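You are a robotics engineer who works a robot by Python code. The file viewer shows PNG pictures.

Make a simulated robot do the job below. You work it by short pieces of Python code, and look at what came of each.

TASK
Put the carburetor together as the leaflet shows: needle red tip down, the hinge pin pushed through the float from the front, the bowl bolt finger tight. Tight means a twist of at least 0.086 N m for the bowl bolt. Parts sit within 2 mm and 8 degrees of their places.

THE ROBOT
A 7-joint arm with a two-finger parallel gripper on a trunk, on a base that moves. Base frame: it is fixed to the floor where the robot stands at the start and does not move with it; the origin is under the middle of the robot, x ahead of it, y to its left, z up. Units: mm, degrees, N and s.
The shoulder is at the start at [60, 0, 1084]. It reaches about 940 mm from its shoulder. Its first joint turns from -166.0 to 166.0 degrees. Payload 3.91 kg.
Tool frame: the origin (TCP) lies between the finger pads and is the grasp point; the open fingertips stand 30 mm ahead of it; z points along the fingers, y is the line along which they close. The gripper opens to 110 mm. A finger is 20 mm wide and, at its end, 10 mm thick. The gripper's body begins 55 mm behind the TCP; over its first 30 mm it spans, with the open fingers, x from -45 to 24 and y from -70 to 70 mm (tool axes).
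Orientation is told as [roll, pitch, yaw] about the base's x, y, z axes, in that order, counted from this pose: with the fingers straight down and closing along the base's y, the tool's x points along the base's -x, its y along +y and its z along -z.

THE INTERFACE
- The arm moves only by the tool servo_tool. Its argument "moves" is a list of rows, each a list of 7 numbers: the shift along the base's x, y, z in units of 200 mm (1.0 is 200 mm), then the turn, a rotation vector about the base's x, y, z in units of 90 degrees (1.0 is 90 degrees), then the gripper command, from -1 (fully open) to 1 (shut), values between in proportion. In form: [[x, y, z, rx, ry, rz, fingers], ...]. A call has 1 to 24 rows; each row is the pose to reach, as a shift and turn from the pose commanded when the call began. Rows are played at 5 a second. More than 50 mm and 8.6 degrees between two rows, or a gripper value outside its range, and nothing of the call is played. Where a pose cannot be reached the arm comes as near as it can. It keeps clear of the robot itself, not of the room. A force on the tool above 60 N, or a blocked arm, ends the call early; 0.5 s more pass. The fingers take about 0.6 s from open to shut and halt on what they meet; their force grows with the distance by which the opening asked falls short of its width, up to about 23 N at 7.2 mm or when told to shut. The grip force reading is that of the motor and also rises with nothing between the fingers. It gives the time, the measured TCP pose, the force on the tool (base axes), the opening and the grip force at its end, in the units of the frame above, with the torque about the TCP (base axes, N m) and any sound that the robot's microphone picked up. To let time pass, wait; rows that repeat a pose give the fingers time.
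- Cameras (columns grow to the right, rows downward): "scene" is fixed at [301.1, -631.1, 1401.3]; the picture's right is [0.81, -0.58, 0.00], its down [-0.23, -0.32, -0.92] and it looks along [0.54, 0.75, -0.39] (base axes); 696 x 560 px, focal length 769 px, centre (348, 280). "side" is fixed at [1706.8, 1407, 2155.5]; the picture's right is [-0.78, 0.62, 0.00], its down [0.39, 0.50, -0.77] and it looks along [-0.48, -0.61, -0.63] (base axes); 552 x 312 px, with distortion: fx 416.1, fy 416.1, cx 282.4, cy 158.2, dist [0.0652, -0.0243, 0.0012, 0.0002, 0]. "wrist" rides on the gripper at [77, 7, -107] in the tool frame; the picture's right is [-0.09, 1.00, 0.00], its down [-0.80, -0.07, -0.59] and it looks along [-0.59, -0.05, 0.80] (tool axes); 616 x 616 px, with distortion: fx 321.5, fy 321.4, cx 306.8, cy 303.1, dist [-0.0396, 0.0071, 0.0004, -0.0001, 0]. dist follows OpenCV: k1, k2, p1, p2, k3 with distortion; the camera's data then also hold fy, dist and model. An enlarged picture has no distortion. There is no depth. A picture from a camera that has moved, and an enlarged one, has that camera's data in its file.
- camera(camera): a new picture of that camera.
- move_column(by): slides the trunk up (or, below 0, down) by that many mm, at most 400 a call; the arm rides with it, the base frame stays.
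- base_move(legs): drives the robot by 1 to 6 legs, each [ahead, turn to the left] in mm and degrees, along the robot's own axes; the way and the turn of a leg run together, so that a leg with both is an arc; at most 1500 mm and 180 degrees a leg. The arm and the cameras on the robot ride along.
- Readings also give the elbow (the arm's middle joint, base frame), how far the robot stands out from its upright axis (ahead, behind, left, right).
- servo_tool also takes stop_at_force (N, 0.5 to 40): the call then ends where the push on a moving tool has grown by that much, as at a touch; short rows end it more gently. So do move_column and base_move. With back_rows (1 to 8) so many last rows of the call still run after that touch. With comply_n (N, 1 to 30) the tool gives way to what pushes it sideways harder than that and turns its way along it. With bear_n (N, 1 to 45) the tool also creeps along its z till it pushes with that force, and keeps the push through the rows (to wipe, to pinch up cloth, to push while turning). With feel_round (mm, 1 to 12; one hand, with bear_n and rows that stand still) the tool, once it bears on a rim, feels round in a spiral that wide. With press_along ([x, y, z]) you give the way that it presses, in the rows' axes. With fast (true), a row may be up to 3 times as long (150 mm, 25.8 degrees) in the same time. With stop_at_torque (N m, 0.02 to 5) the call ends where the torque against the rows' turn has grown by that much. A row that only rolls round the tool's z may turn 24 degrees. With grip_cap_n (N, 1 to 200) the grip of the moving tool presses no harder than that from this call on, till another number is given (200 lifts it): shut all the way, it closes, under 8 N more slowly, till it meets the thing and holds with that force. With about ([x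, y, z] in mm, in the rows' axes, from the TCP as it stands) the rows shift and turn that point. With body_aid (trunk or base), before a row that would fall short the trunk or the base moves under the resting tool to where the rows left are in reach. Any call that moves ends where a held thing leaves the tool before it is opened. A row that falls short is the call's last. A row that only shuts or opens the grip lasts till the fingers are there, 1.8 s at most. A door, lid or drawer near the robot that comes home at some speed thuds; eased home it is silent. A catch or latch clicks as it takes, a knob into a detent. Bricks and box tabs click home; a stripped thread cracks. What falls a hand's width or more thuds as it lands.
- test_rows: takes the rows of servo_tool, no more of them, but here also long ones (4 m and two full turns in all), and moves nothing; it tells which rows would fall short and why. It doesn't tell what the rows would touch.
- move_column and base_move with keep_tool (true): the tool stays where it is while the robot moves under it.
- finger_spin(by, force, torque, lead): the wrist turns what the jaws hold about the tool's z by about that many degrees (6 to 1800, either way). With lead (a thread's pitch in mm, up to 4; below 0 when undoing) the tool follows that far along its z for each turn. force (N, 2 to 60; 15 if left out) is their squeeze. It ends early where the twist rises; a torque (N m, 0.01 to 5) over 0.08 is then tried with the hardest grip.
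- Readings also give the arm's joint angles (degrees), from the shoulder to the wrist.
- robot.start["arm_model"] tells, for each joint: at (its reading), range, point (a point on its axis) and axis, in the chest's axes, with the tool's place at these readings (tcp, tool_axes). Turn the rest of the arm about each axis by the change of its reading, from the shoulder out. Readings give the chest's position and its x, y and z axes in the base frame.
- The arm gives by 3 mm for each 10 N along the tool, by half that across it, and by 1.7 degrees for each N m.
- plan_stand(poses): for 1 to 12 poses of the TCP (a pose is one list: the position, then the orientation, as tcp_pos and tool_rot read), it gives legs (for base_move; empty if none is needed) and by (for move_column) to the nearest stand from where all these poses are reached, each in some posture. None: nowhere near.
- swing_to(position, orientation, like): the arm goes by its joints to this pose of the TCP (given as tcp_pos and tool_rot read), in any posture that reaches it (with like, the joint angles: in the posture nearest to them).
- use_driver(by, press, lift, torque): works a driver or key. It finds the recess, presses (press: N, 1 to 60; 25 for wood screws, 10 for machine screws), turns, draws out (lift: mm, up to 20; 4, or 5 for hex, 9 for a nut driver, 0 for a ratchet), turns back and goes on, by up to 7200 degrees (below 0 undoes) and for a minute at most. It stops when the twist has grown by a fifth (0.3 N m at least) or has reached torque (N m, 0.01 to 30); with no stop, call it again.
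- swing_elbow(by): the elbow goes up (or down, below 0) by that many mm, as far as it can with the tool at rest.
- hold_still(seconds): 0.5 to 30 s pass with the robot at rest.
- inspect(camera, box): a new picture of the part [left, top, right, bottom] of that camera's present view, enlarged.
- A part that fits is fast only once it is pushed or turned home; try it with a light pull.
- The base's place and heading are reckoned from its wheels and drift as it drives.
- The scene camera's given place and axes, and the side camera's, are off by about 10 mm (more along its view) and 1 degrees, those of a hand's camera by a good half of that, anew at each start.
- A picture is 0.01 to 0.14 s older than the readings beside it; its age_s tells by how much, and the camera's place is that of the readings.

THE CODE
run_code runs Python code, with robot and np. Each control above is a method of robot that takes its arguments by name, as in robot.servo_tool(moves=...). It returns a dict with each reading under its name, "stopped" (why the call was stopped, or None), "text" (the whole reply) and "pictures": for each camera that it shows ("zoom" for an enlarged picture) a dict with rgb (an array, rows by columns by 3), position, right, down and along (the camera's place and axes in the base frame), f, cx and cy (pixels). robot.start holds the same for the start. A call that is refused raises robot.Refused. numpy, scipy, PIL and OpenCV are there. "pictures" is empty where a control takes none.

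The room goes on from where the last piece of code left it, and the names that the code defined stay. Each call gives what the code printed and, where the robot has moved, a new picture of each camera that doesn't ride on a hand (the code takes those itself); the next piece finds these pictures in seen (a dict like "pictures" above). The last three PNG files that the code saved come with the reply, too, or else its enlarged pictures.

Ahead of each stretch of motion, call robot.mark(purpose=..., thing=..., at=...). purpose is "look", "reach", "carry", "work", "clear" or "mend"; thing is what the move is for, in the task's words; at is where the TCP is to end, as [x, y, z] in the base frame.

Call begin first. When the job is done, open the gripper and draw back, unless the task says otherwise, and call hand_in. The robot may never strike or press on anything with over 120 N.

Request:
begin()

```text
The code runs in /workdir/runs/start0.
clock: 0.0
tcp_pos: [357.3, -207.0, 1128.7]
tool_rot: [-0.1, 0.0, -0.1]
contact_force: [-0.3, -0.2, -0.3]
torque: [-0.01, 0.0, -0.03]
grip_width: 110.0
finger_force: 0.1
joint angles: [26.8, -0.6, -8.0, 118.5, -0.1, 62.1, -34.8]
elbow: [86.0, -18.5, 1464.0]
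trunk travel left (down, up): [-529.0, 81.0]
robot x, y, heading: [-0.7, -1.8, 0.0]
stands out: [412.0, 250.0, 258.0, 276.0]
chest position: [0.5, 0.2, 1084.4]
chest axes: [[1.0, 0.0, 0.0], [0.0, 1.0, 0.0], [0.0, 0.0, 1.0]]
at 0 s; pictures: scene, side
```

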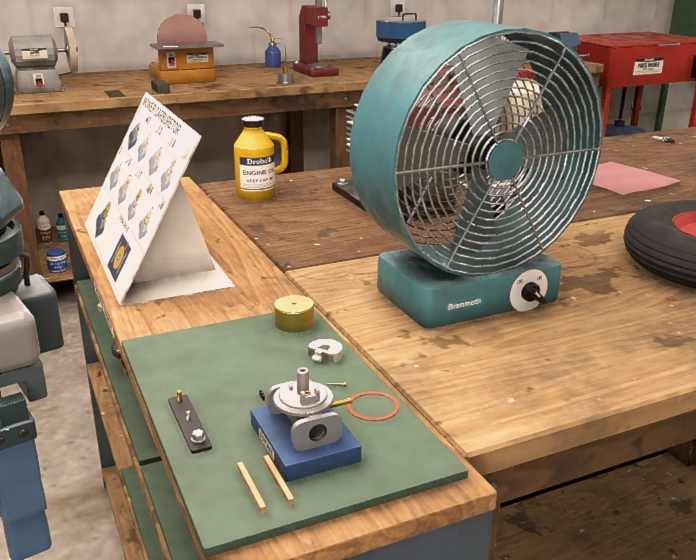

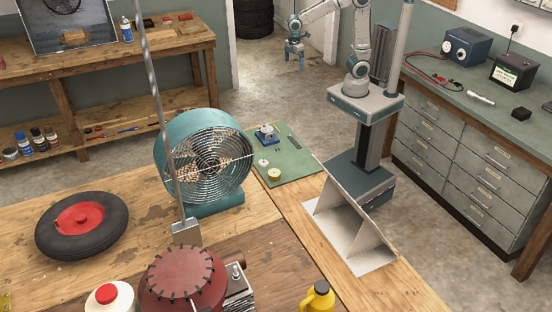

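```python
from PIL import Image
import cv2
print(robot.start.keys())
print(robot.start['arm_model'])
def save(p,name,scale=1):
    im=Image.fromarray(np.asarray(p['rgb']).astype(np.uint8))
    if scale!=1: im=im.resize((int(im.width*scale),int(im.height*scale)),Image.LANCZOS)
    im.save(name)
r=robot.inspect(camera='scene',box=[70,85,250,315]); z1=r['pictures']['zoom']; print(r['text']); save(z1,'a.png')
r=robot.inspect(camera='scene',box=[150,280,430,520]); z2=r['pictures']['zoom']; save(z2,'b.png')
r=robot.camera(camera='wrist'); w0=r['pictures']['wrist']; save(w0,'c.png'); print({k:v for k,v in w0.items() if k!='rgb'})
```

```text
dict_keys(['stopped', 'text', 'clock', 'tcp_pos', 'tool_rot', 'contact_force', 'torque', 'grip_width', 'finger_force', 'joint angles', 'elbow', 'trunk travel left (down, up)', 'robot x, y, heading', 'stands out', 'chest position', 'chest axes', 'pictures', 'arm_model'])
{'at': [26.84, -0.57, -7.99, 118.45, -0.09, 62.12, -34.79], 'range': [[-164.0, 164.0], [-84.0, 118.0], [-147.0, 147.0], [2.0, 147.0], [-164.0, 164.0], [-115.0, 115.0], [-172.0, 172.0]], 'point': [[60.0, 0.0, -159.9], [60.0, 0.0, 0.1], [59.0, 0.5, 114.1], [87.6, -19.9, 380.4], [183.4, -86.5, 361.5], [356.2, -206.5, 250.1], [356.2, -206.5, 180.1]], 'axis': [[0.0, 0.0, -1.0], [0.4515, 0.8923, 0.0], [-0.0089, 0.0045, 0.9999], [0.5711, 0.8209, 0.0014], [0.726, -0.5042, -0.4677], [0.5705, 0.8213, 0.0], [0.0, 0.0001, -1.0]], 'slides': [False, False, False, False, False, False, False], 'tcp': [356.2, -206.5, 45.1], 'tool_axes': [[-1.0, -0.0001, 0.0], [-0.0001, 1.0, 0.0001], [0.0, 0.0001, -1.0]]}
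2.43 times; it has an f, cx and cy of its own
{'position': array([ 278.9, -199.8, 1236.4]), 'right': array([8.790e-02, 9.961e-01, 8.000e-04]), 'down': array([ 0.8014, -0.0712,  0.5937]), 'along': array([ 0.5915, -0.0515, -0.8046]), 'f': 321.5, 'cx': 306.8, 'cy': 303.1, 'fy': 321.4, 'dist': array([-0.0396,  0.0071,  0.0004, -0.0001,  0.    ]), 'model': 'radial', 'age_s': 0.052}
at 0 s; pictures: a.png, b.png, c.png
```

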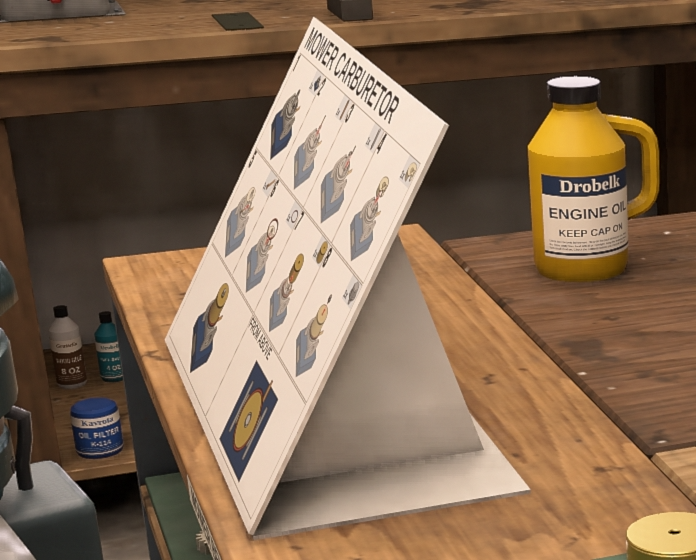

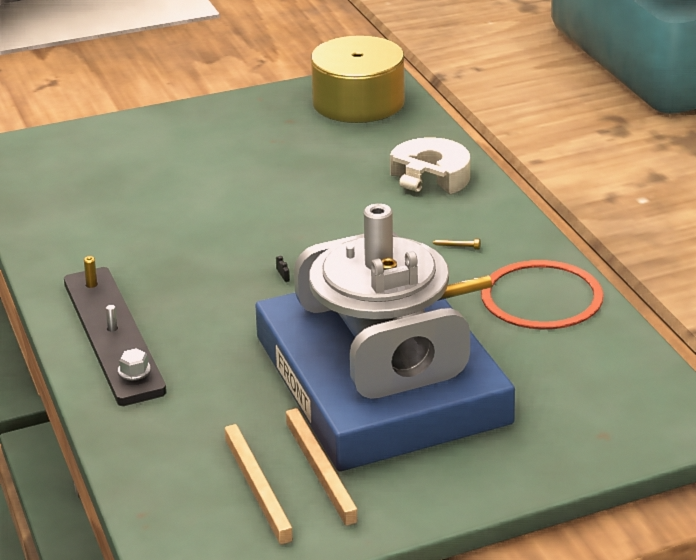

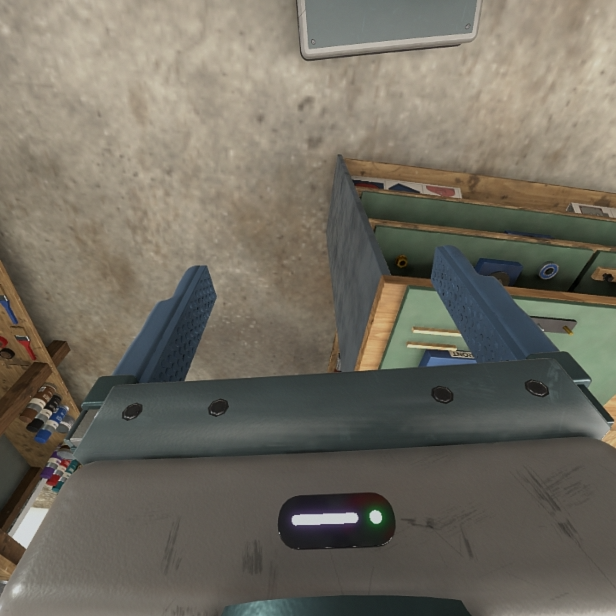

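```python
S0=robot.start['pictures']['scene']; D0=robot.start['pictures']['side']
for p in (S0,D0,z1): print({k:v for k,v in p.items() if k!='rgb'})
def ray(p,u,v):
    fx=p['f']; fy=p.get('fy',fx) or fx
    if p.get('dist') is not None:
        K=np.array([[fx,0,p['cx']],[0,fy,p['cy']],[0,0,1]])
        x,y=cv2.undistortPoints(np.array([[[u,v]]],float),K,np.array(p['dist'],float))[0,0]
    else:
        x=(u-p['cx'])/fx; y=(v-p['cy'])/fy
    d=np.array(p['right'])*x+np.array(p['down'])*y+np.array(p['along'])
    return np.array(p['position'],float), d/np.linalg.norm(d)
def proj(p,P):
    P=np.atleast_2d(np.array(P,float))-np.array(p['position'])
    R=np.array([p['right'],p['down'],p['along']])
    c=P@R.T
    fx=p['f']; fy=p.get('fy',fx) or fx
    x=c[:,0]/c[:,2]; y=c[:,1]/c[:,2]
    if p.get('dist') is not None:
        k1,k2,p1,p2,k3=p['dist']; r2=x*x+y*y
        f=1+k1*r2+k2*r2**2+k3*r2**3
        x,y=x*f+2*p1*x*y+p2*(r2+2*x*x), y*f+p1*(r2+2*y*y)+2*p2*x*y
    return np.stack([fx*x+p['cx'],fy*y+p['cy']],1)
def onz(p,u,v,z):
    o,d=ray(p,u,v); return o+d*(z-o[2])/d[2]
def tri(obs):
    A=np.zeros((3,3)); b=np.zeros(3); rs=[]
    for p,u,v in obs:
        o,d=ray(p,u,v); M=np.eye(3)-np.outer(d,d); A+=M; b+=M@o; rs.append((o,M))
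    X=np.linalg.solve(A,b)
    return X,[round(float(np.linalg.norm(M@(X-o))),2) for o,M in rs]
# leaflet corners in z1
cs=[(314,17),(446,124),(250,532),(165,342)]
dirs=[ray(z1,*c) for c in cs]
pts=np.array([o+d*1000 for o,d in dirs])
W,H=1200,1500
out=np.zeros((H,W,3),np.uint8)
for box in ([110,85,226,178],[100,140,216,233],[75,180,191,273],[75,220,191,313]):
    z=robot.inspect(camera='scene',box=box)['pictures']['zoom']
    uv=proj(z,pts).astype(np.float32)
    Hm=cv2.getPerspectiveTransform(uv,np.float32([[0,0],[W,0],[W,H],[0,H]]))
    im=cv2.warpPerspective(np.asarray(z['rgb']).astype(np.uint8),Hm,(W,H),flags=cv2.INTER_CUBIC)
    m=cv2.warpPerspective(np.ones(z['rgb'].shape[:2],np.uint8),Hm,(W,H),flags=cv2.INTER_NEAREST)
    m=cv2.erode(m,np.ones((15,15),np.uint8))
    out[m>0]=im[m>0]
Image.fromarray(out).save('a.png')
```

```text
{'position': array([ 301.1, -631.1, 1401.3]), 'right': array([ 0.8129, -0.5824,  0.    ]), 'down': array([-0.2296, -0.3205, -0.919 ]), 'along': array([ 0.5352,  0.7471, -0.3942]), 'f': 769.3, 'cx': 348.0, 'cy': 280.0, 'age_s': 0.061}
{'position': array([1706.8, 1407. , 2155.5]), 'right': array([-0.7836,  0.6212,  0.    ]), 'down': array([ 0.3944,  0.4975, -0.7726]), 'along': array([-0.48  , -0.6055, -0.6349]), 'f': 416.1, 'cx': 282.4, 'cy': 158.2, 'fy': 416.1, 'dist': array([ 0.0652, -0.0243,  0.0012,  0.0002,  0.    ]), 'model': 'radial', 'age_s': 0.091}
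{'position': array([ 301.1, -631.1, 1401.3]), 'right': array([ 0.8129, -0.5824,  0.    ]), 'down': array([-0.2296, -0.3205, -0.919 ]), 'along': array([ 0.5352,  0.7471, -0.3942]), 'f': 1873.1, 'cx': 805.7, 'cy': 474.8, 'age_s': 0.061}
at 0 s; pictures: a.png
```

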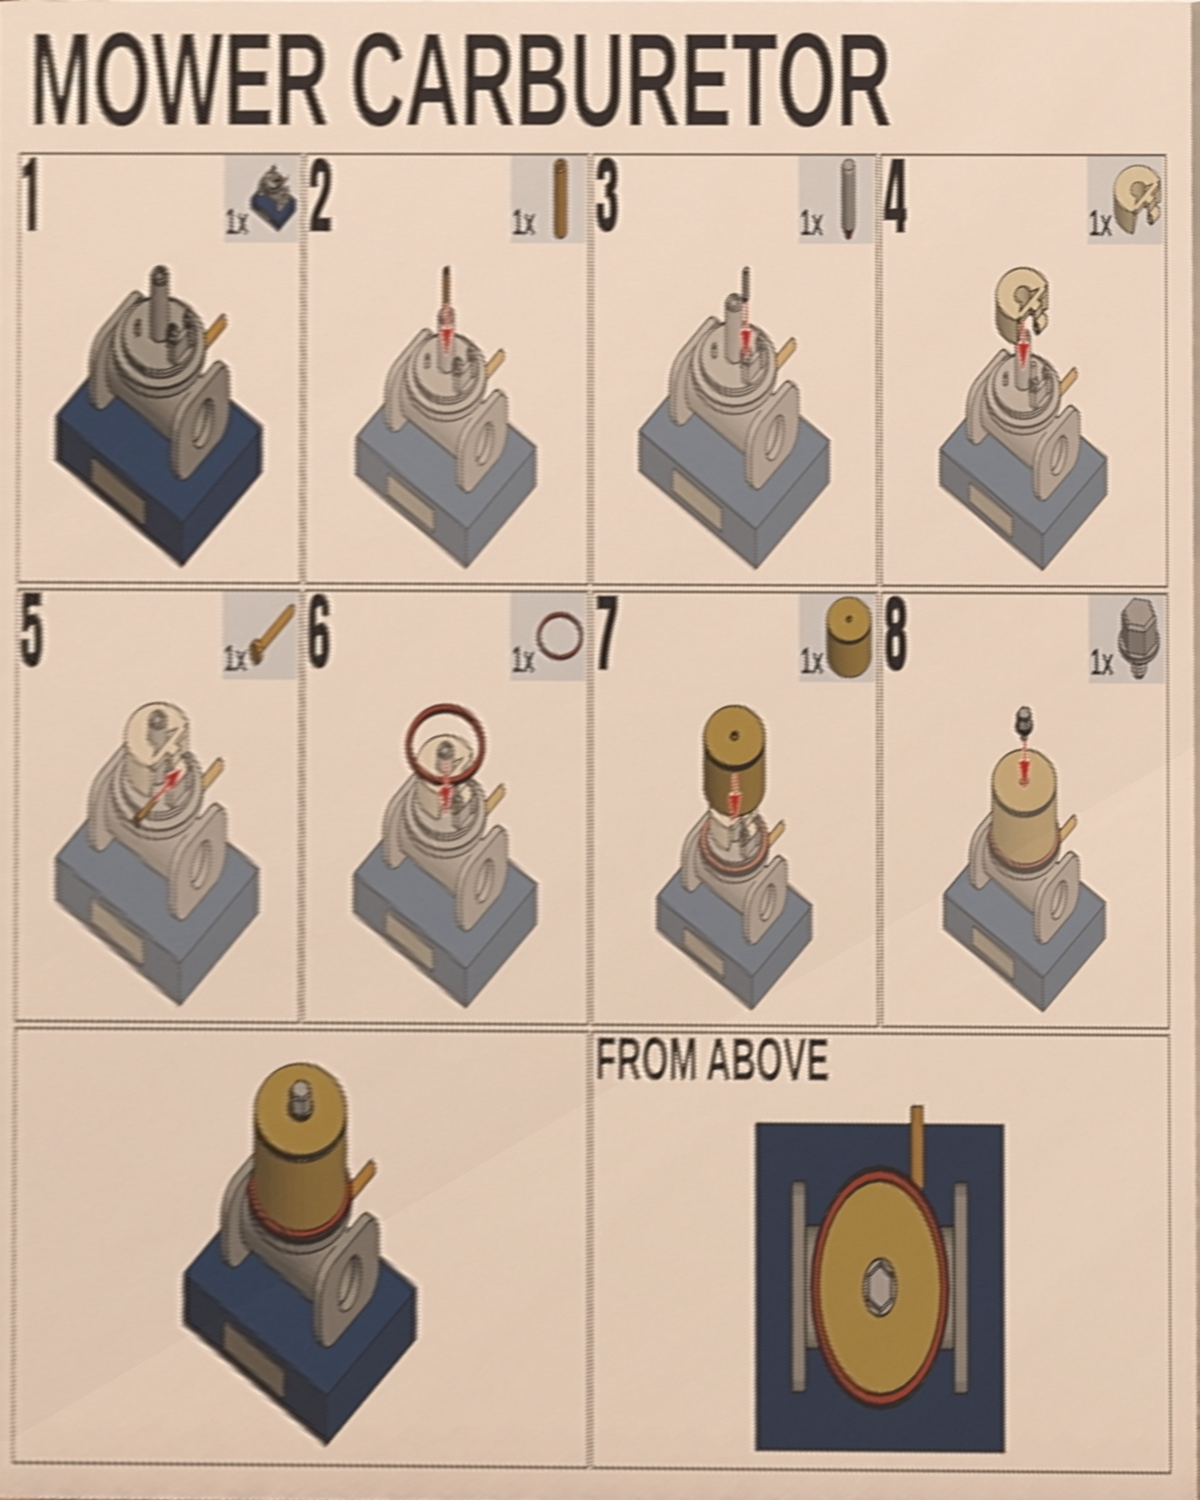

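```python
Image.fromarray(out[140:1030]).resize((2100,890),Image.LANCZOS).save('a.png')
def zoom(cam,cx,cy,w):
    asp={'scene':560/696,'side':312/552,'wrist':1}[cam]
    h=w*asp
    return robot.inspect(camera=cam,box=[int(round(cx-w/2)),int(round(cy-h/2)),int(round(cx+w/2)),int(round(cy+h/2))])['pictures']['zoom']
def mosaic(ps,name,cols=2,scale=1):
    ims=[np.asarray(p['rgb'] if isinstance(p,dict) else p).astype(np.uint8) for p in ps]
    h=max(i.shape[0] for i in ims); w=max(i.shape[1] for i in ims)
    rows=(len(ims)+cols-1)//cols
    o=np.zeros((rows*h,cols*w,3),np.uint8)
    for k,i in enumerate(ims):
        o[(k//cols)*h:(k//cols)*h+i.shape[0],(k%cols)*w:(k%cols)*w+i.shape[1]]=i
    im=Image.fromarray(o)
    if scale!=1: im=im.resize((int(im.width*scale),int(im.height*scale)),Image.LANCZOS)
    im.save(name)
zc=zoom('scene',305,400,110); zh=zoom('scene',192,420,100); zf=zoom('scene',315,330,110); zg=zoom('scene',362,398,100)
mosaic([zc,zh,zf,zg],'b.png')
zs=zoom('side',278,152,130); save(zs,'c.png',2)
```

```text
at 0 s; pictures: b.png, c.png
```

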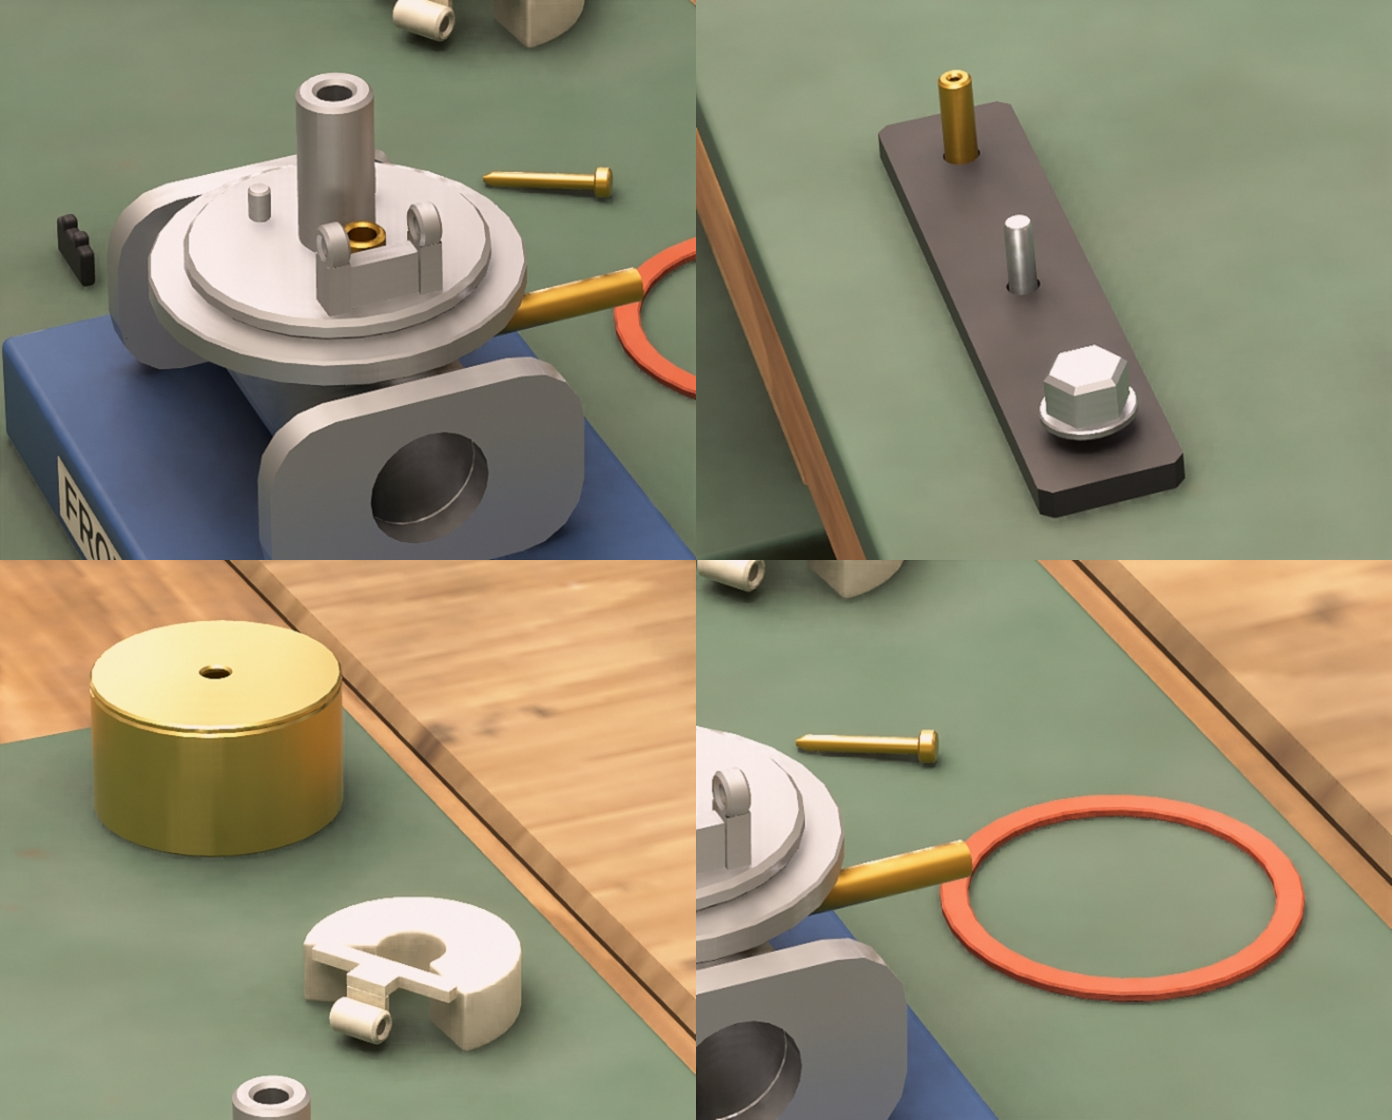

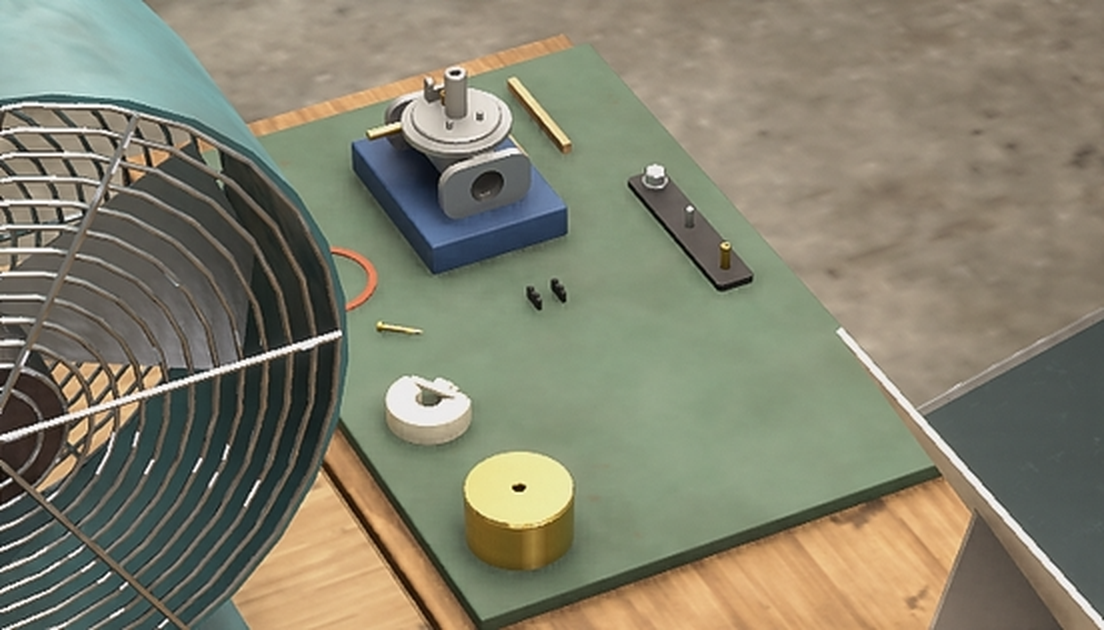

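View /workdir/runs/start0/a.png

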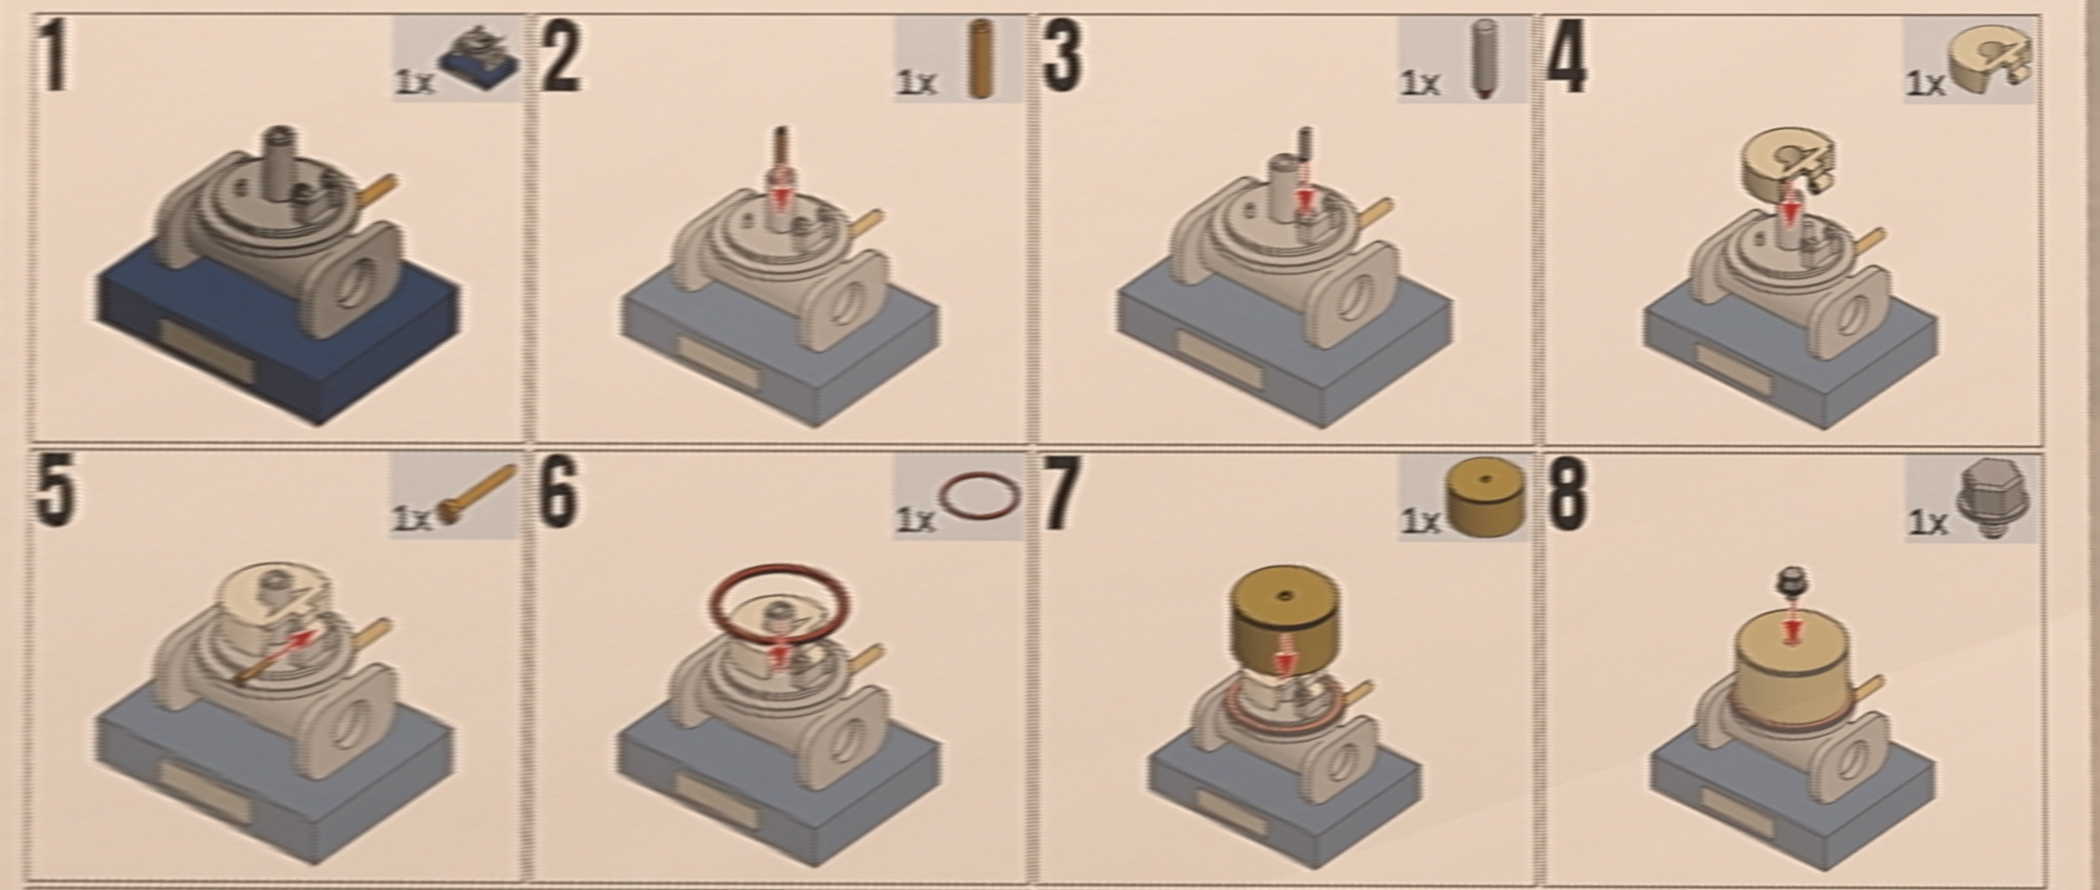

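```python
print(zs['rgb'].shape, zc['rgb'].shape, zh['rgb'].shape)
P={}
P['post']=tri([(zc,335,92),(zs,456/2,72/2)])
P['tube']=tri([(zh,954-696,77),(zs,726/2,244/2)])
P['needle']=tri([(zh,1018-696,221),(zs,689/2,208/2)])
P['bolt']=tri([(zh,1087-696,366),(zs,655/2,170/2)])
P['bowl']=tri([(zf,215,672-560),(zs,519/2,487/2)])
P['floathole']=tri([(zf,411,947-560),(zs,428/2,397/2)])
P['pinhead']=tri([(zg,928-696,746-560),(zs,381/2,327/2)])
P['pintip']=tri([(zg,797-696,743-560),(zs,423/2,332/2)])
P['matcornerNE']=tri([(S0,467,474),(zs,230/2,152/2)])
P['matcornerSW']=tri([(S0,205,548),(zs,590/2,43/2)])
P['inlet']=tri([(zc,638,283),(zs,367/2,134/2)])
P['blockNW']=tri([(zc,8,338),(zs,567/2,208/2)])
for k,v in P.items(): print(k,np.round(v[0],1),v[1])
zs2=zoom('side',268,140,70); zs3=zoom('side',285,148,70)
mosaic([zs2,zs3],'d.png',cols=1,scale=2)
```

```text
(315, 552, 3) (560, 696, 3) (560, 696, 3)
post [699.6  11.3 967.4] [0.48, 0.48]
tube [615.5 165.1 893.5] [3.45, 3.45]
needle [607.  120.8 889.7] [3.32, 3.32]
bolt [598.1  76.7 888.1] [2.57, 2.57]
bowl [853.2 275.  908.6] [3.05, 3.05]
floathole [833.8 164.6 888.4] [2.12, 2.12]
pinhead [809.8  83.5 875.3] [0.89, 0.89]
pintip [792.  100.8 873.7] [1.27, 1.27]
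matcornerNE [ 792.7 -134.7  871.8] [19.73, 19.73]
matcornerSW [528.4 -77.2 868.8] [0.78, 0.78]
inlet [744.9 -18.  926.2] [0.52, 0.52]
blockNW [668.2  78.5 892.6] [1.74, 1.74]
at 0 s; pictures: d.png
```

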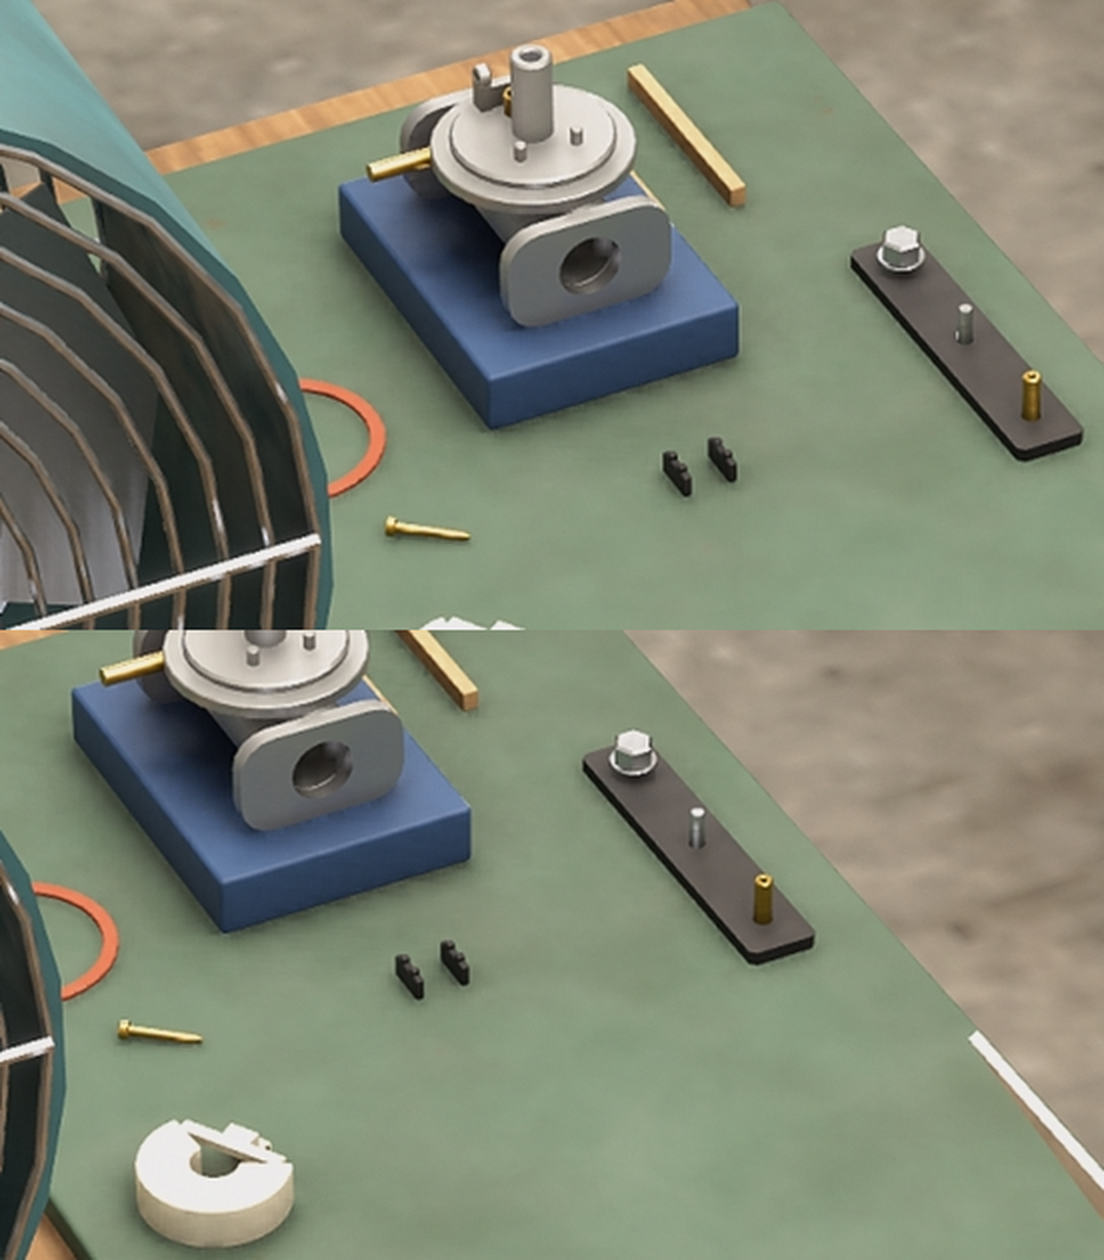

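```python
zg1=zoom('scene',70,500,140); zg2=zoom('scene',160,400,320)
zw1=zoom('wrist',185,310,120); zw2=zoom('wrist',465,295,120)
mosaic([zg1,zg2,zw1,zw2],'e.png')
for uv in [(425,329),(379,289),(558,296),(123,306),(235,286)]:
    print(uv,onz(S0,*uv,862).round())
print(tri([(S0,504,160),(D0,210,162)]))
zs4=zoom('side',300,42,110); save(zs4,'f.png',2)
```

```text
(425, 329) [1018.  165.  862.]
(379, 289) [1054.  328.  862.]
(558, 296) [1283.  128.  862.]
(123, 306) [668. 519. 862.]
(235, 286) [857. 484. 862.]
(array([1158.84102227,  200.34711716, 1091.12223826]), [31.26, 31.26])
at 0 s; pictures: e.png, f.png
```

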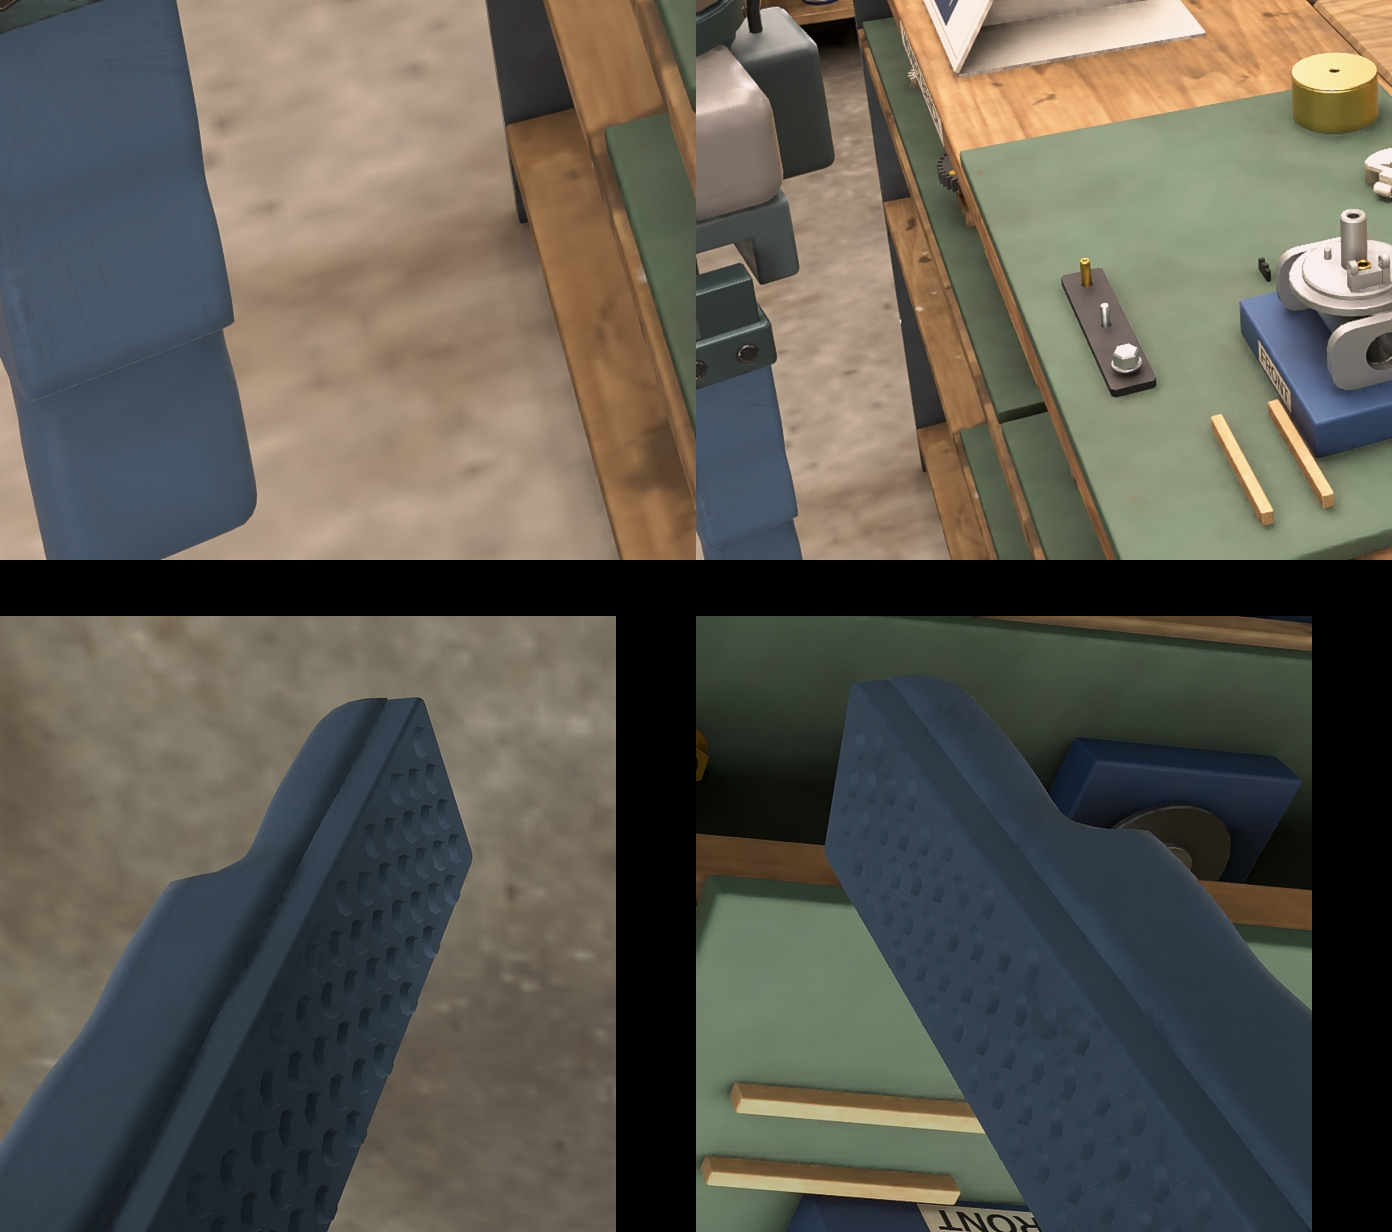

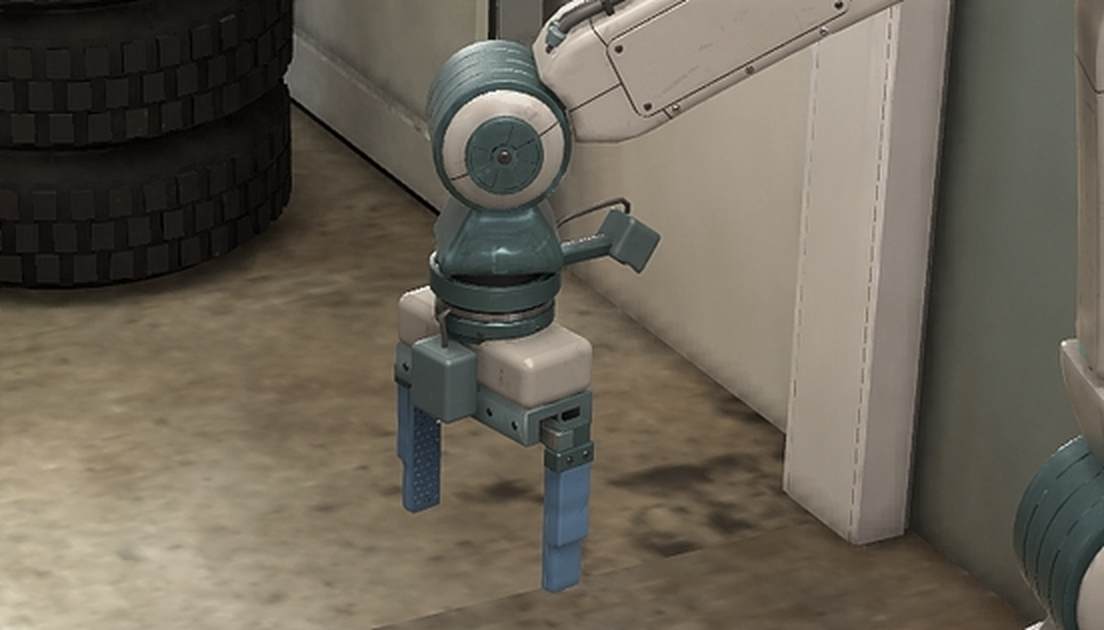

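```python
from scipy.spatial.transform import Rotation as Rot, Slerp
poses=[[615,165,915,0,0,-11],[700,11,1020,0,0,-11],[607,115,915,0,0,79],[698,-5,985,0,0,79],[834,165,905,0,0,30],[812,80,902,0,0,-44],[660,0,980,0,0,169],[810,15,902,0,0,79],[860,280,920,0,0,0],[850,270,1000,0,0,0],[598,77,912,0,0,0]]
print(robot.plan_stand(poses=poses))
for z in (250,300,350): print(z,onz(w0,305,58,z).round(),onz(w0,477,38,z).round())
print('bench foot corner',onz(w0,338,155,0).round(),'top corner',onz(w0,381,277,862).round(),onz(w0,614,299,862).round(),'mat',onz(w0,408,287,870).round())
print(tri([(w0,569,328),(zh,954-696,77)]))
zs5=zoom('side',350,150,260); save(zs5,'f.png',2)
```

```text
{'stopped': None, 'text': 'legs: [[0.0, 33.7], [270.4, 0.0], [0.0, -33.7]]\nby: 0.0', 'legs': [[0.0, 33.7], [270.4, 0.0], [0.0, -33.7]], 'by': 0.0, 'pictures': {}}
250 [ 252. -201.  250.] [245. 218. 250.]
300 [ 254. -201.  300.] [247. 197. 300.]
350 [ 255. -201.  350.] [248. 176. 350.]
bench foot corner [ 539. -109.    0.] top corner [ 519. -119.  862.] [587. 230. 862.] mat [533. -83. 870.]
(array([602.24847988, 143.75162191, 905.27217854]), [3.69, 3.69])
at 0 s; pictures: scene, side, f.png
```

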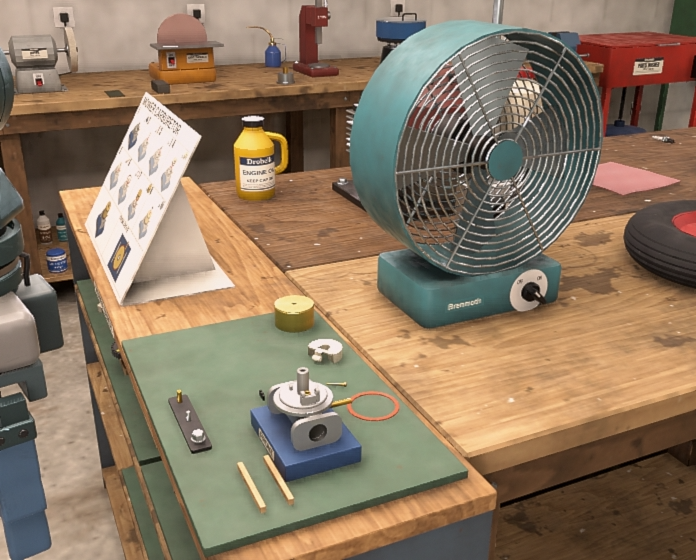

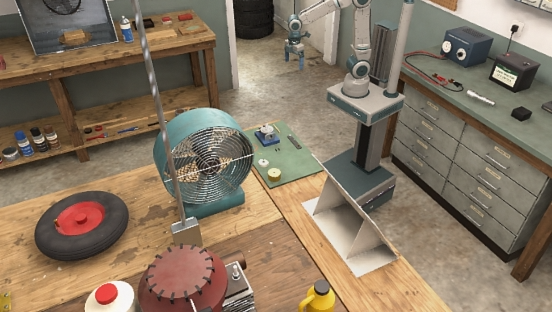

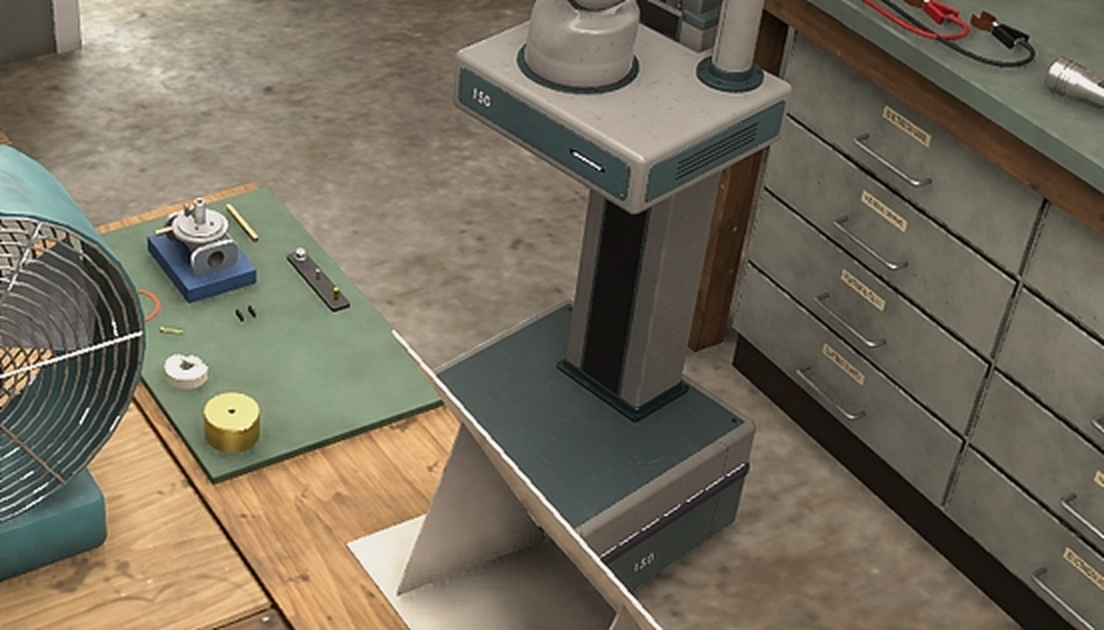

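```python
for ps in ([[845,258,925,0,0,0]],[[840,250,1000,0,0,0]],[[660,0,980,0,0,169]],[[660,0,980,0,0,169],[845,258,925,0,0,0]],[[660,0,980,0,0,160],[845,258,925,0,0,0]]):
    print(ps,robot.plan_stand(poses=ps)['text'])
AM=robot.start['arm_model']
def fk(q):
    R=np.array(AM['tool_axes']).T; p=np.array(AM['tcp'],float)
    for i in range(6,-1,-1):
        a=np.array(AM['axis'][i]); a/=np.linalg.norm(a)
        Q=Rot.from_rotvec(a*np.radians(q[i]-AM['at'][i])).as_matrix()
        c=np.array(AM['point'][i]); p=c+Q@(p-c); R=Q@R
    return p,R
pt=np.array(AM['point']); print(np.linalg.norm(pt[3]-pt[1]),np.linalg.norm(pt[5]-pt[3]))
```

```text
[[845, 258, 925, 0, 0, 0]] legs: [[0.0, 18.4], [237.2, 0.0], [0.0, -18.4]]
by: 0.0
[[840, 250, 1000, 0, 0, 0]] legs: [[0.0, 33.7], [270.4, 0.0], [0.0, -33.7]]
by: 0.0
[[660, 0, 980, 0, 0, 169]] legs: [[75.0, 0.0]]
by: 0.0
[[660, 0, 980, 0, 0, 169], [845, 258, 925, 0, 0, 0]] legs: [[0.0, 18.4], [237.2, 0.0], [0.0, -18.4]]
by: 0.0
[[660, 0, 980, 0, 0, 160], [845, 258, 925, 0, 0, 0]] legs: [[0.0, 18.4], [237.2, 0.0], [0.0, -18.4]]
by: 0.0
381.81914566977906 352.05625970858694
at 0 s; pictures: scene, side
```

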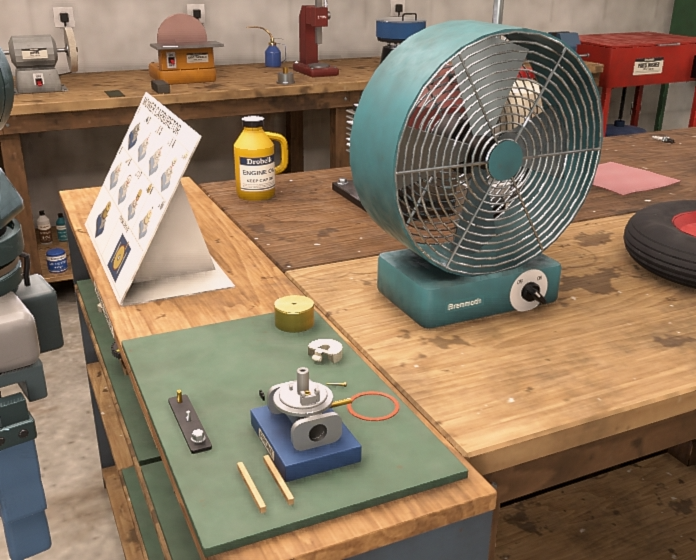

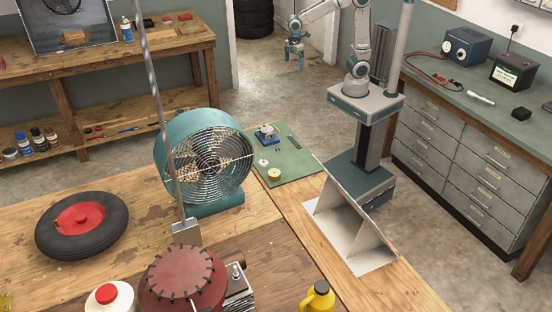

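```python
p0=np.array([356.2,-206.5,1129.1])
for r_,z in ((600,925),(650,925),(690,925),(720,925),(650,1020),(690,1020)):
    d=(np.array([60+r_,0,z])-p0)/200
    print(r_,z,robot.test_rows(moves=[[*d,0,0,0,-1]])['text'])
d=(np.array([60+400,0,980])-p0)/200
for yaw in (160,169,175):
    print(yaw,robot.test_rows(moves=[[*d,0,0,0,-1],[*d,0,0,1,-1],[*d,0,0,yaw/90,-1]])['text'])
```

```text
600 925 every row is in reach
650 925 every row is in reach
690 925 every row is in reach
720 925 every row is in reach
650 1020 every row is in reach
690 1020 every row is in reach
160 every row is in reach
169 every row is in reach
175 every row is in reach
at 0 s; pictures: scene, side
```

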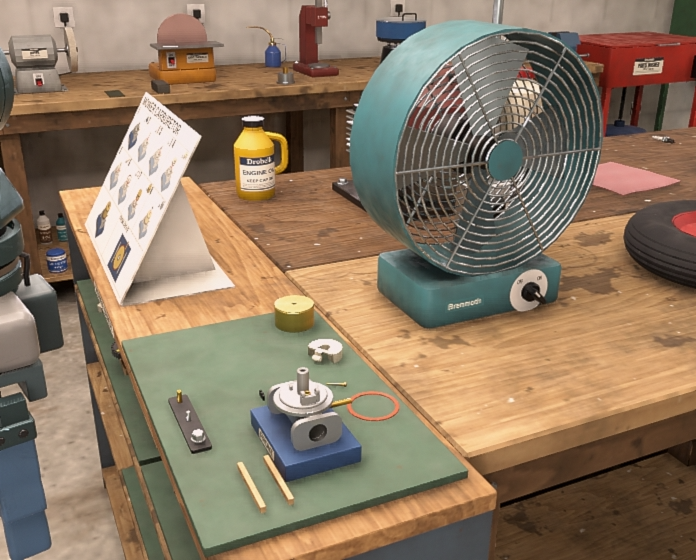

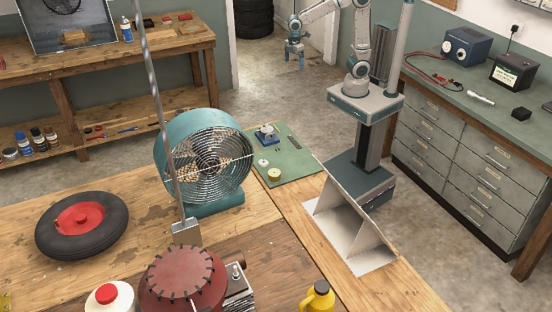

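```python
R0=np.diag([-1.,1,-1])
def Rtool(rpy): return Rot.from_euler('xyz',rpy,degrees=True).as_matrix()@R0
def rpy_of(R): return Rot.from_matrix(R@R0.T).as_euler('xyz',degrees=True)
def orth(M):
    U,_,V=np.linalg.svd(M); return U@V
def camR(p): return orth(np.array([p['right'],p['down'],p['along']]).T)
Rt0=orth(np.array(AM['tool_axes']).T); t0=np.array(AM['tcp'])+[0,0,1084.0]
Rct=Rt0.T@camR(w0); pct=Rt0.T@(w0['position']-t0)
print(Rct.round(4),pct)
def toolpose(p):
    R=camR(p)@Rct.T; return np.array(p['position'])-R@pct,R
def show(r):
    print({k:r.get(k) for k in ('stopped','clock','tcp_pos','tool_rot','contact_force','torque','grip_width','finger_force','joint angles')})
    for l in r['text'].split('\n'):
        if not any(l.startswith(k) for k in ('clock','tcp_pos','tool_rot','contact_force','torque','grip_width','finger_force','joint angles','elbow','trunk travel','robot x','stands out','chest')): print('  >',l)
robot.mark(purpose='reach',thing='brass tube',at=[537,-207,1129])
r=robot.base_move(legs=[[180,0]]); print(r['text'])
w1=robot.camera(camera='wrist')['pictures']['wrist']; save(w1,'w.png')
p,R=toolpose(w1); print(p,rpy_of(R))
```

```text
[[-8.800e-02 -8.015e-01 -5.915e-01]
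 [ 9.961e-01 -7.120e-02 -5.170e-02]
 [-7.000e-04 -5.938e-01  8.046e-01]] [  77.29932908    6.71845993 -107.29932908]
clock: 1.6
tcp_pos: [537.5, -205.3, 1128.3]
tool_rot: [-0.1, 0.0, 0.0]
contact_force: [-0.5, -0.1, 0.5]
torque: [-0.02, -0.01, -0.02]
grip_width: 110.0
finger_force: 0.1
joint angles: [26.8, -0.6, -8.0, 118.4, -0.1, 62.1, -34.8]
elbow: [268.8, -20.3, 1463.4]
trunk travel left (down, up): [-529.0, 81.0]
robot x, y, heading: [181.8, 0.0, -0.0]
stands out: [412.0, 250.0, 258.0, 276.0]
chest position: [182.5, 1.0, 1082.7]
chest axes: [[1.0, 0.002, 0.0005], [-0.002, 1.0, 0.0], [-0.0005, 0.0, 1.0]]
[ 536.85866076 -206.06632636 1129.51864574] [-0.09919028 -0.0786301   0.10199689]
at 2 s; pictures: scene, side, w.png
```

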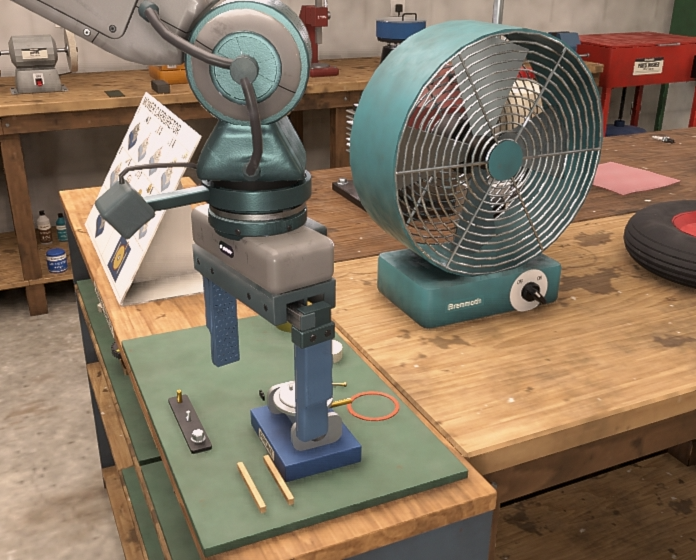

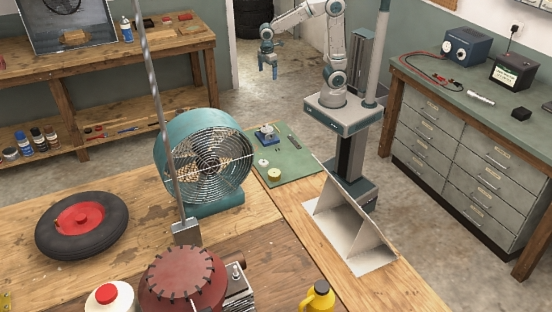

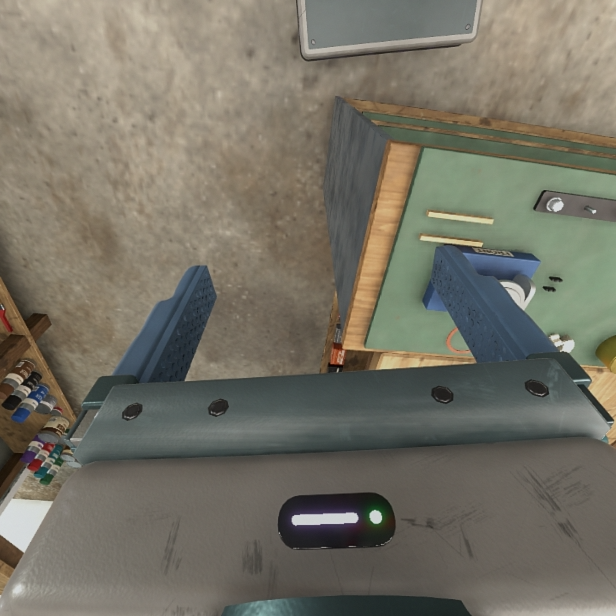

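```python
ST={}   # stations: readings
def station(name,r,cmd=None):
    w=robot.camera(camera='wrist')['pictures']['wrist']
    p,R=toolpose(w)
    ST[name]=dict(p_cam=p,R_cam=R,p=np.array(r['tcp_pos'],float),R=Rtool(r['tool_rot']),g=r['grip_width'],w=w,cmd=cmd,r=r)
    print(name,'read',r['tcp_pos'],r['tool_rot'],'| cam',p.round(2),rpy_of(R).round(2),'| g',r['grip_width'], '| cmd',None if cmd is None else (np.round(cmd[0],2),rpy_of(cmd[1]).round(2)))
    return w
w1=station('s1',r)
s1a=zoom('scene',270,395,140); s1b=zoom('side',268,66,70)
s1w=zoom('wrist',565,240,102); s1x=zoom('wrist',460,225,102)
mosaic([s1a,s1b,s1w,s1x],'m.png')
```

```text
s1 read [537.5, -205.3, 1128.3] [-0.1, 0.0, 0.0] | cam [ 536.86 -206.07 1129.52] [-0.1  -0.08  0.1 ] | g 110.0 | cmd None
at 2 s; pictures: m.png
```

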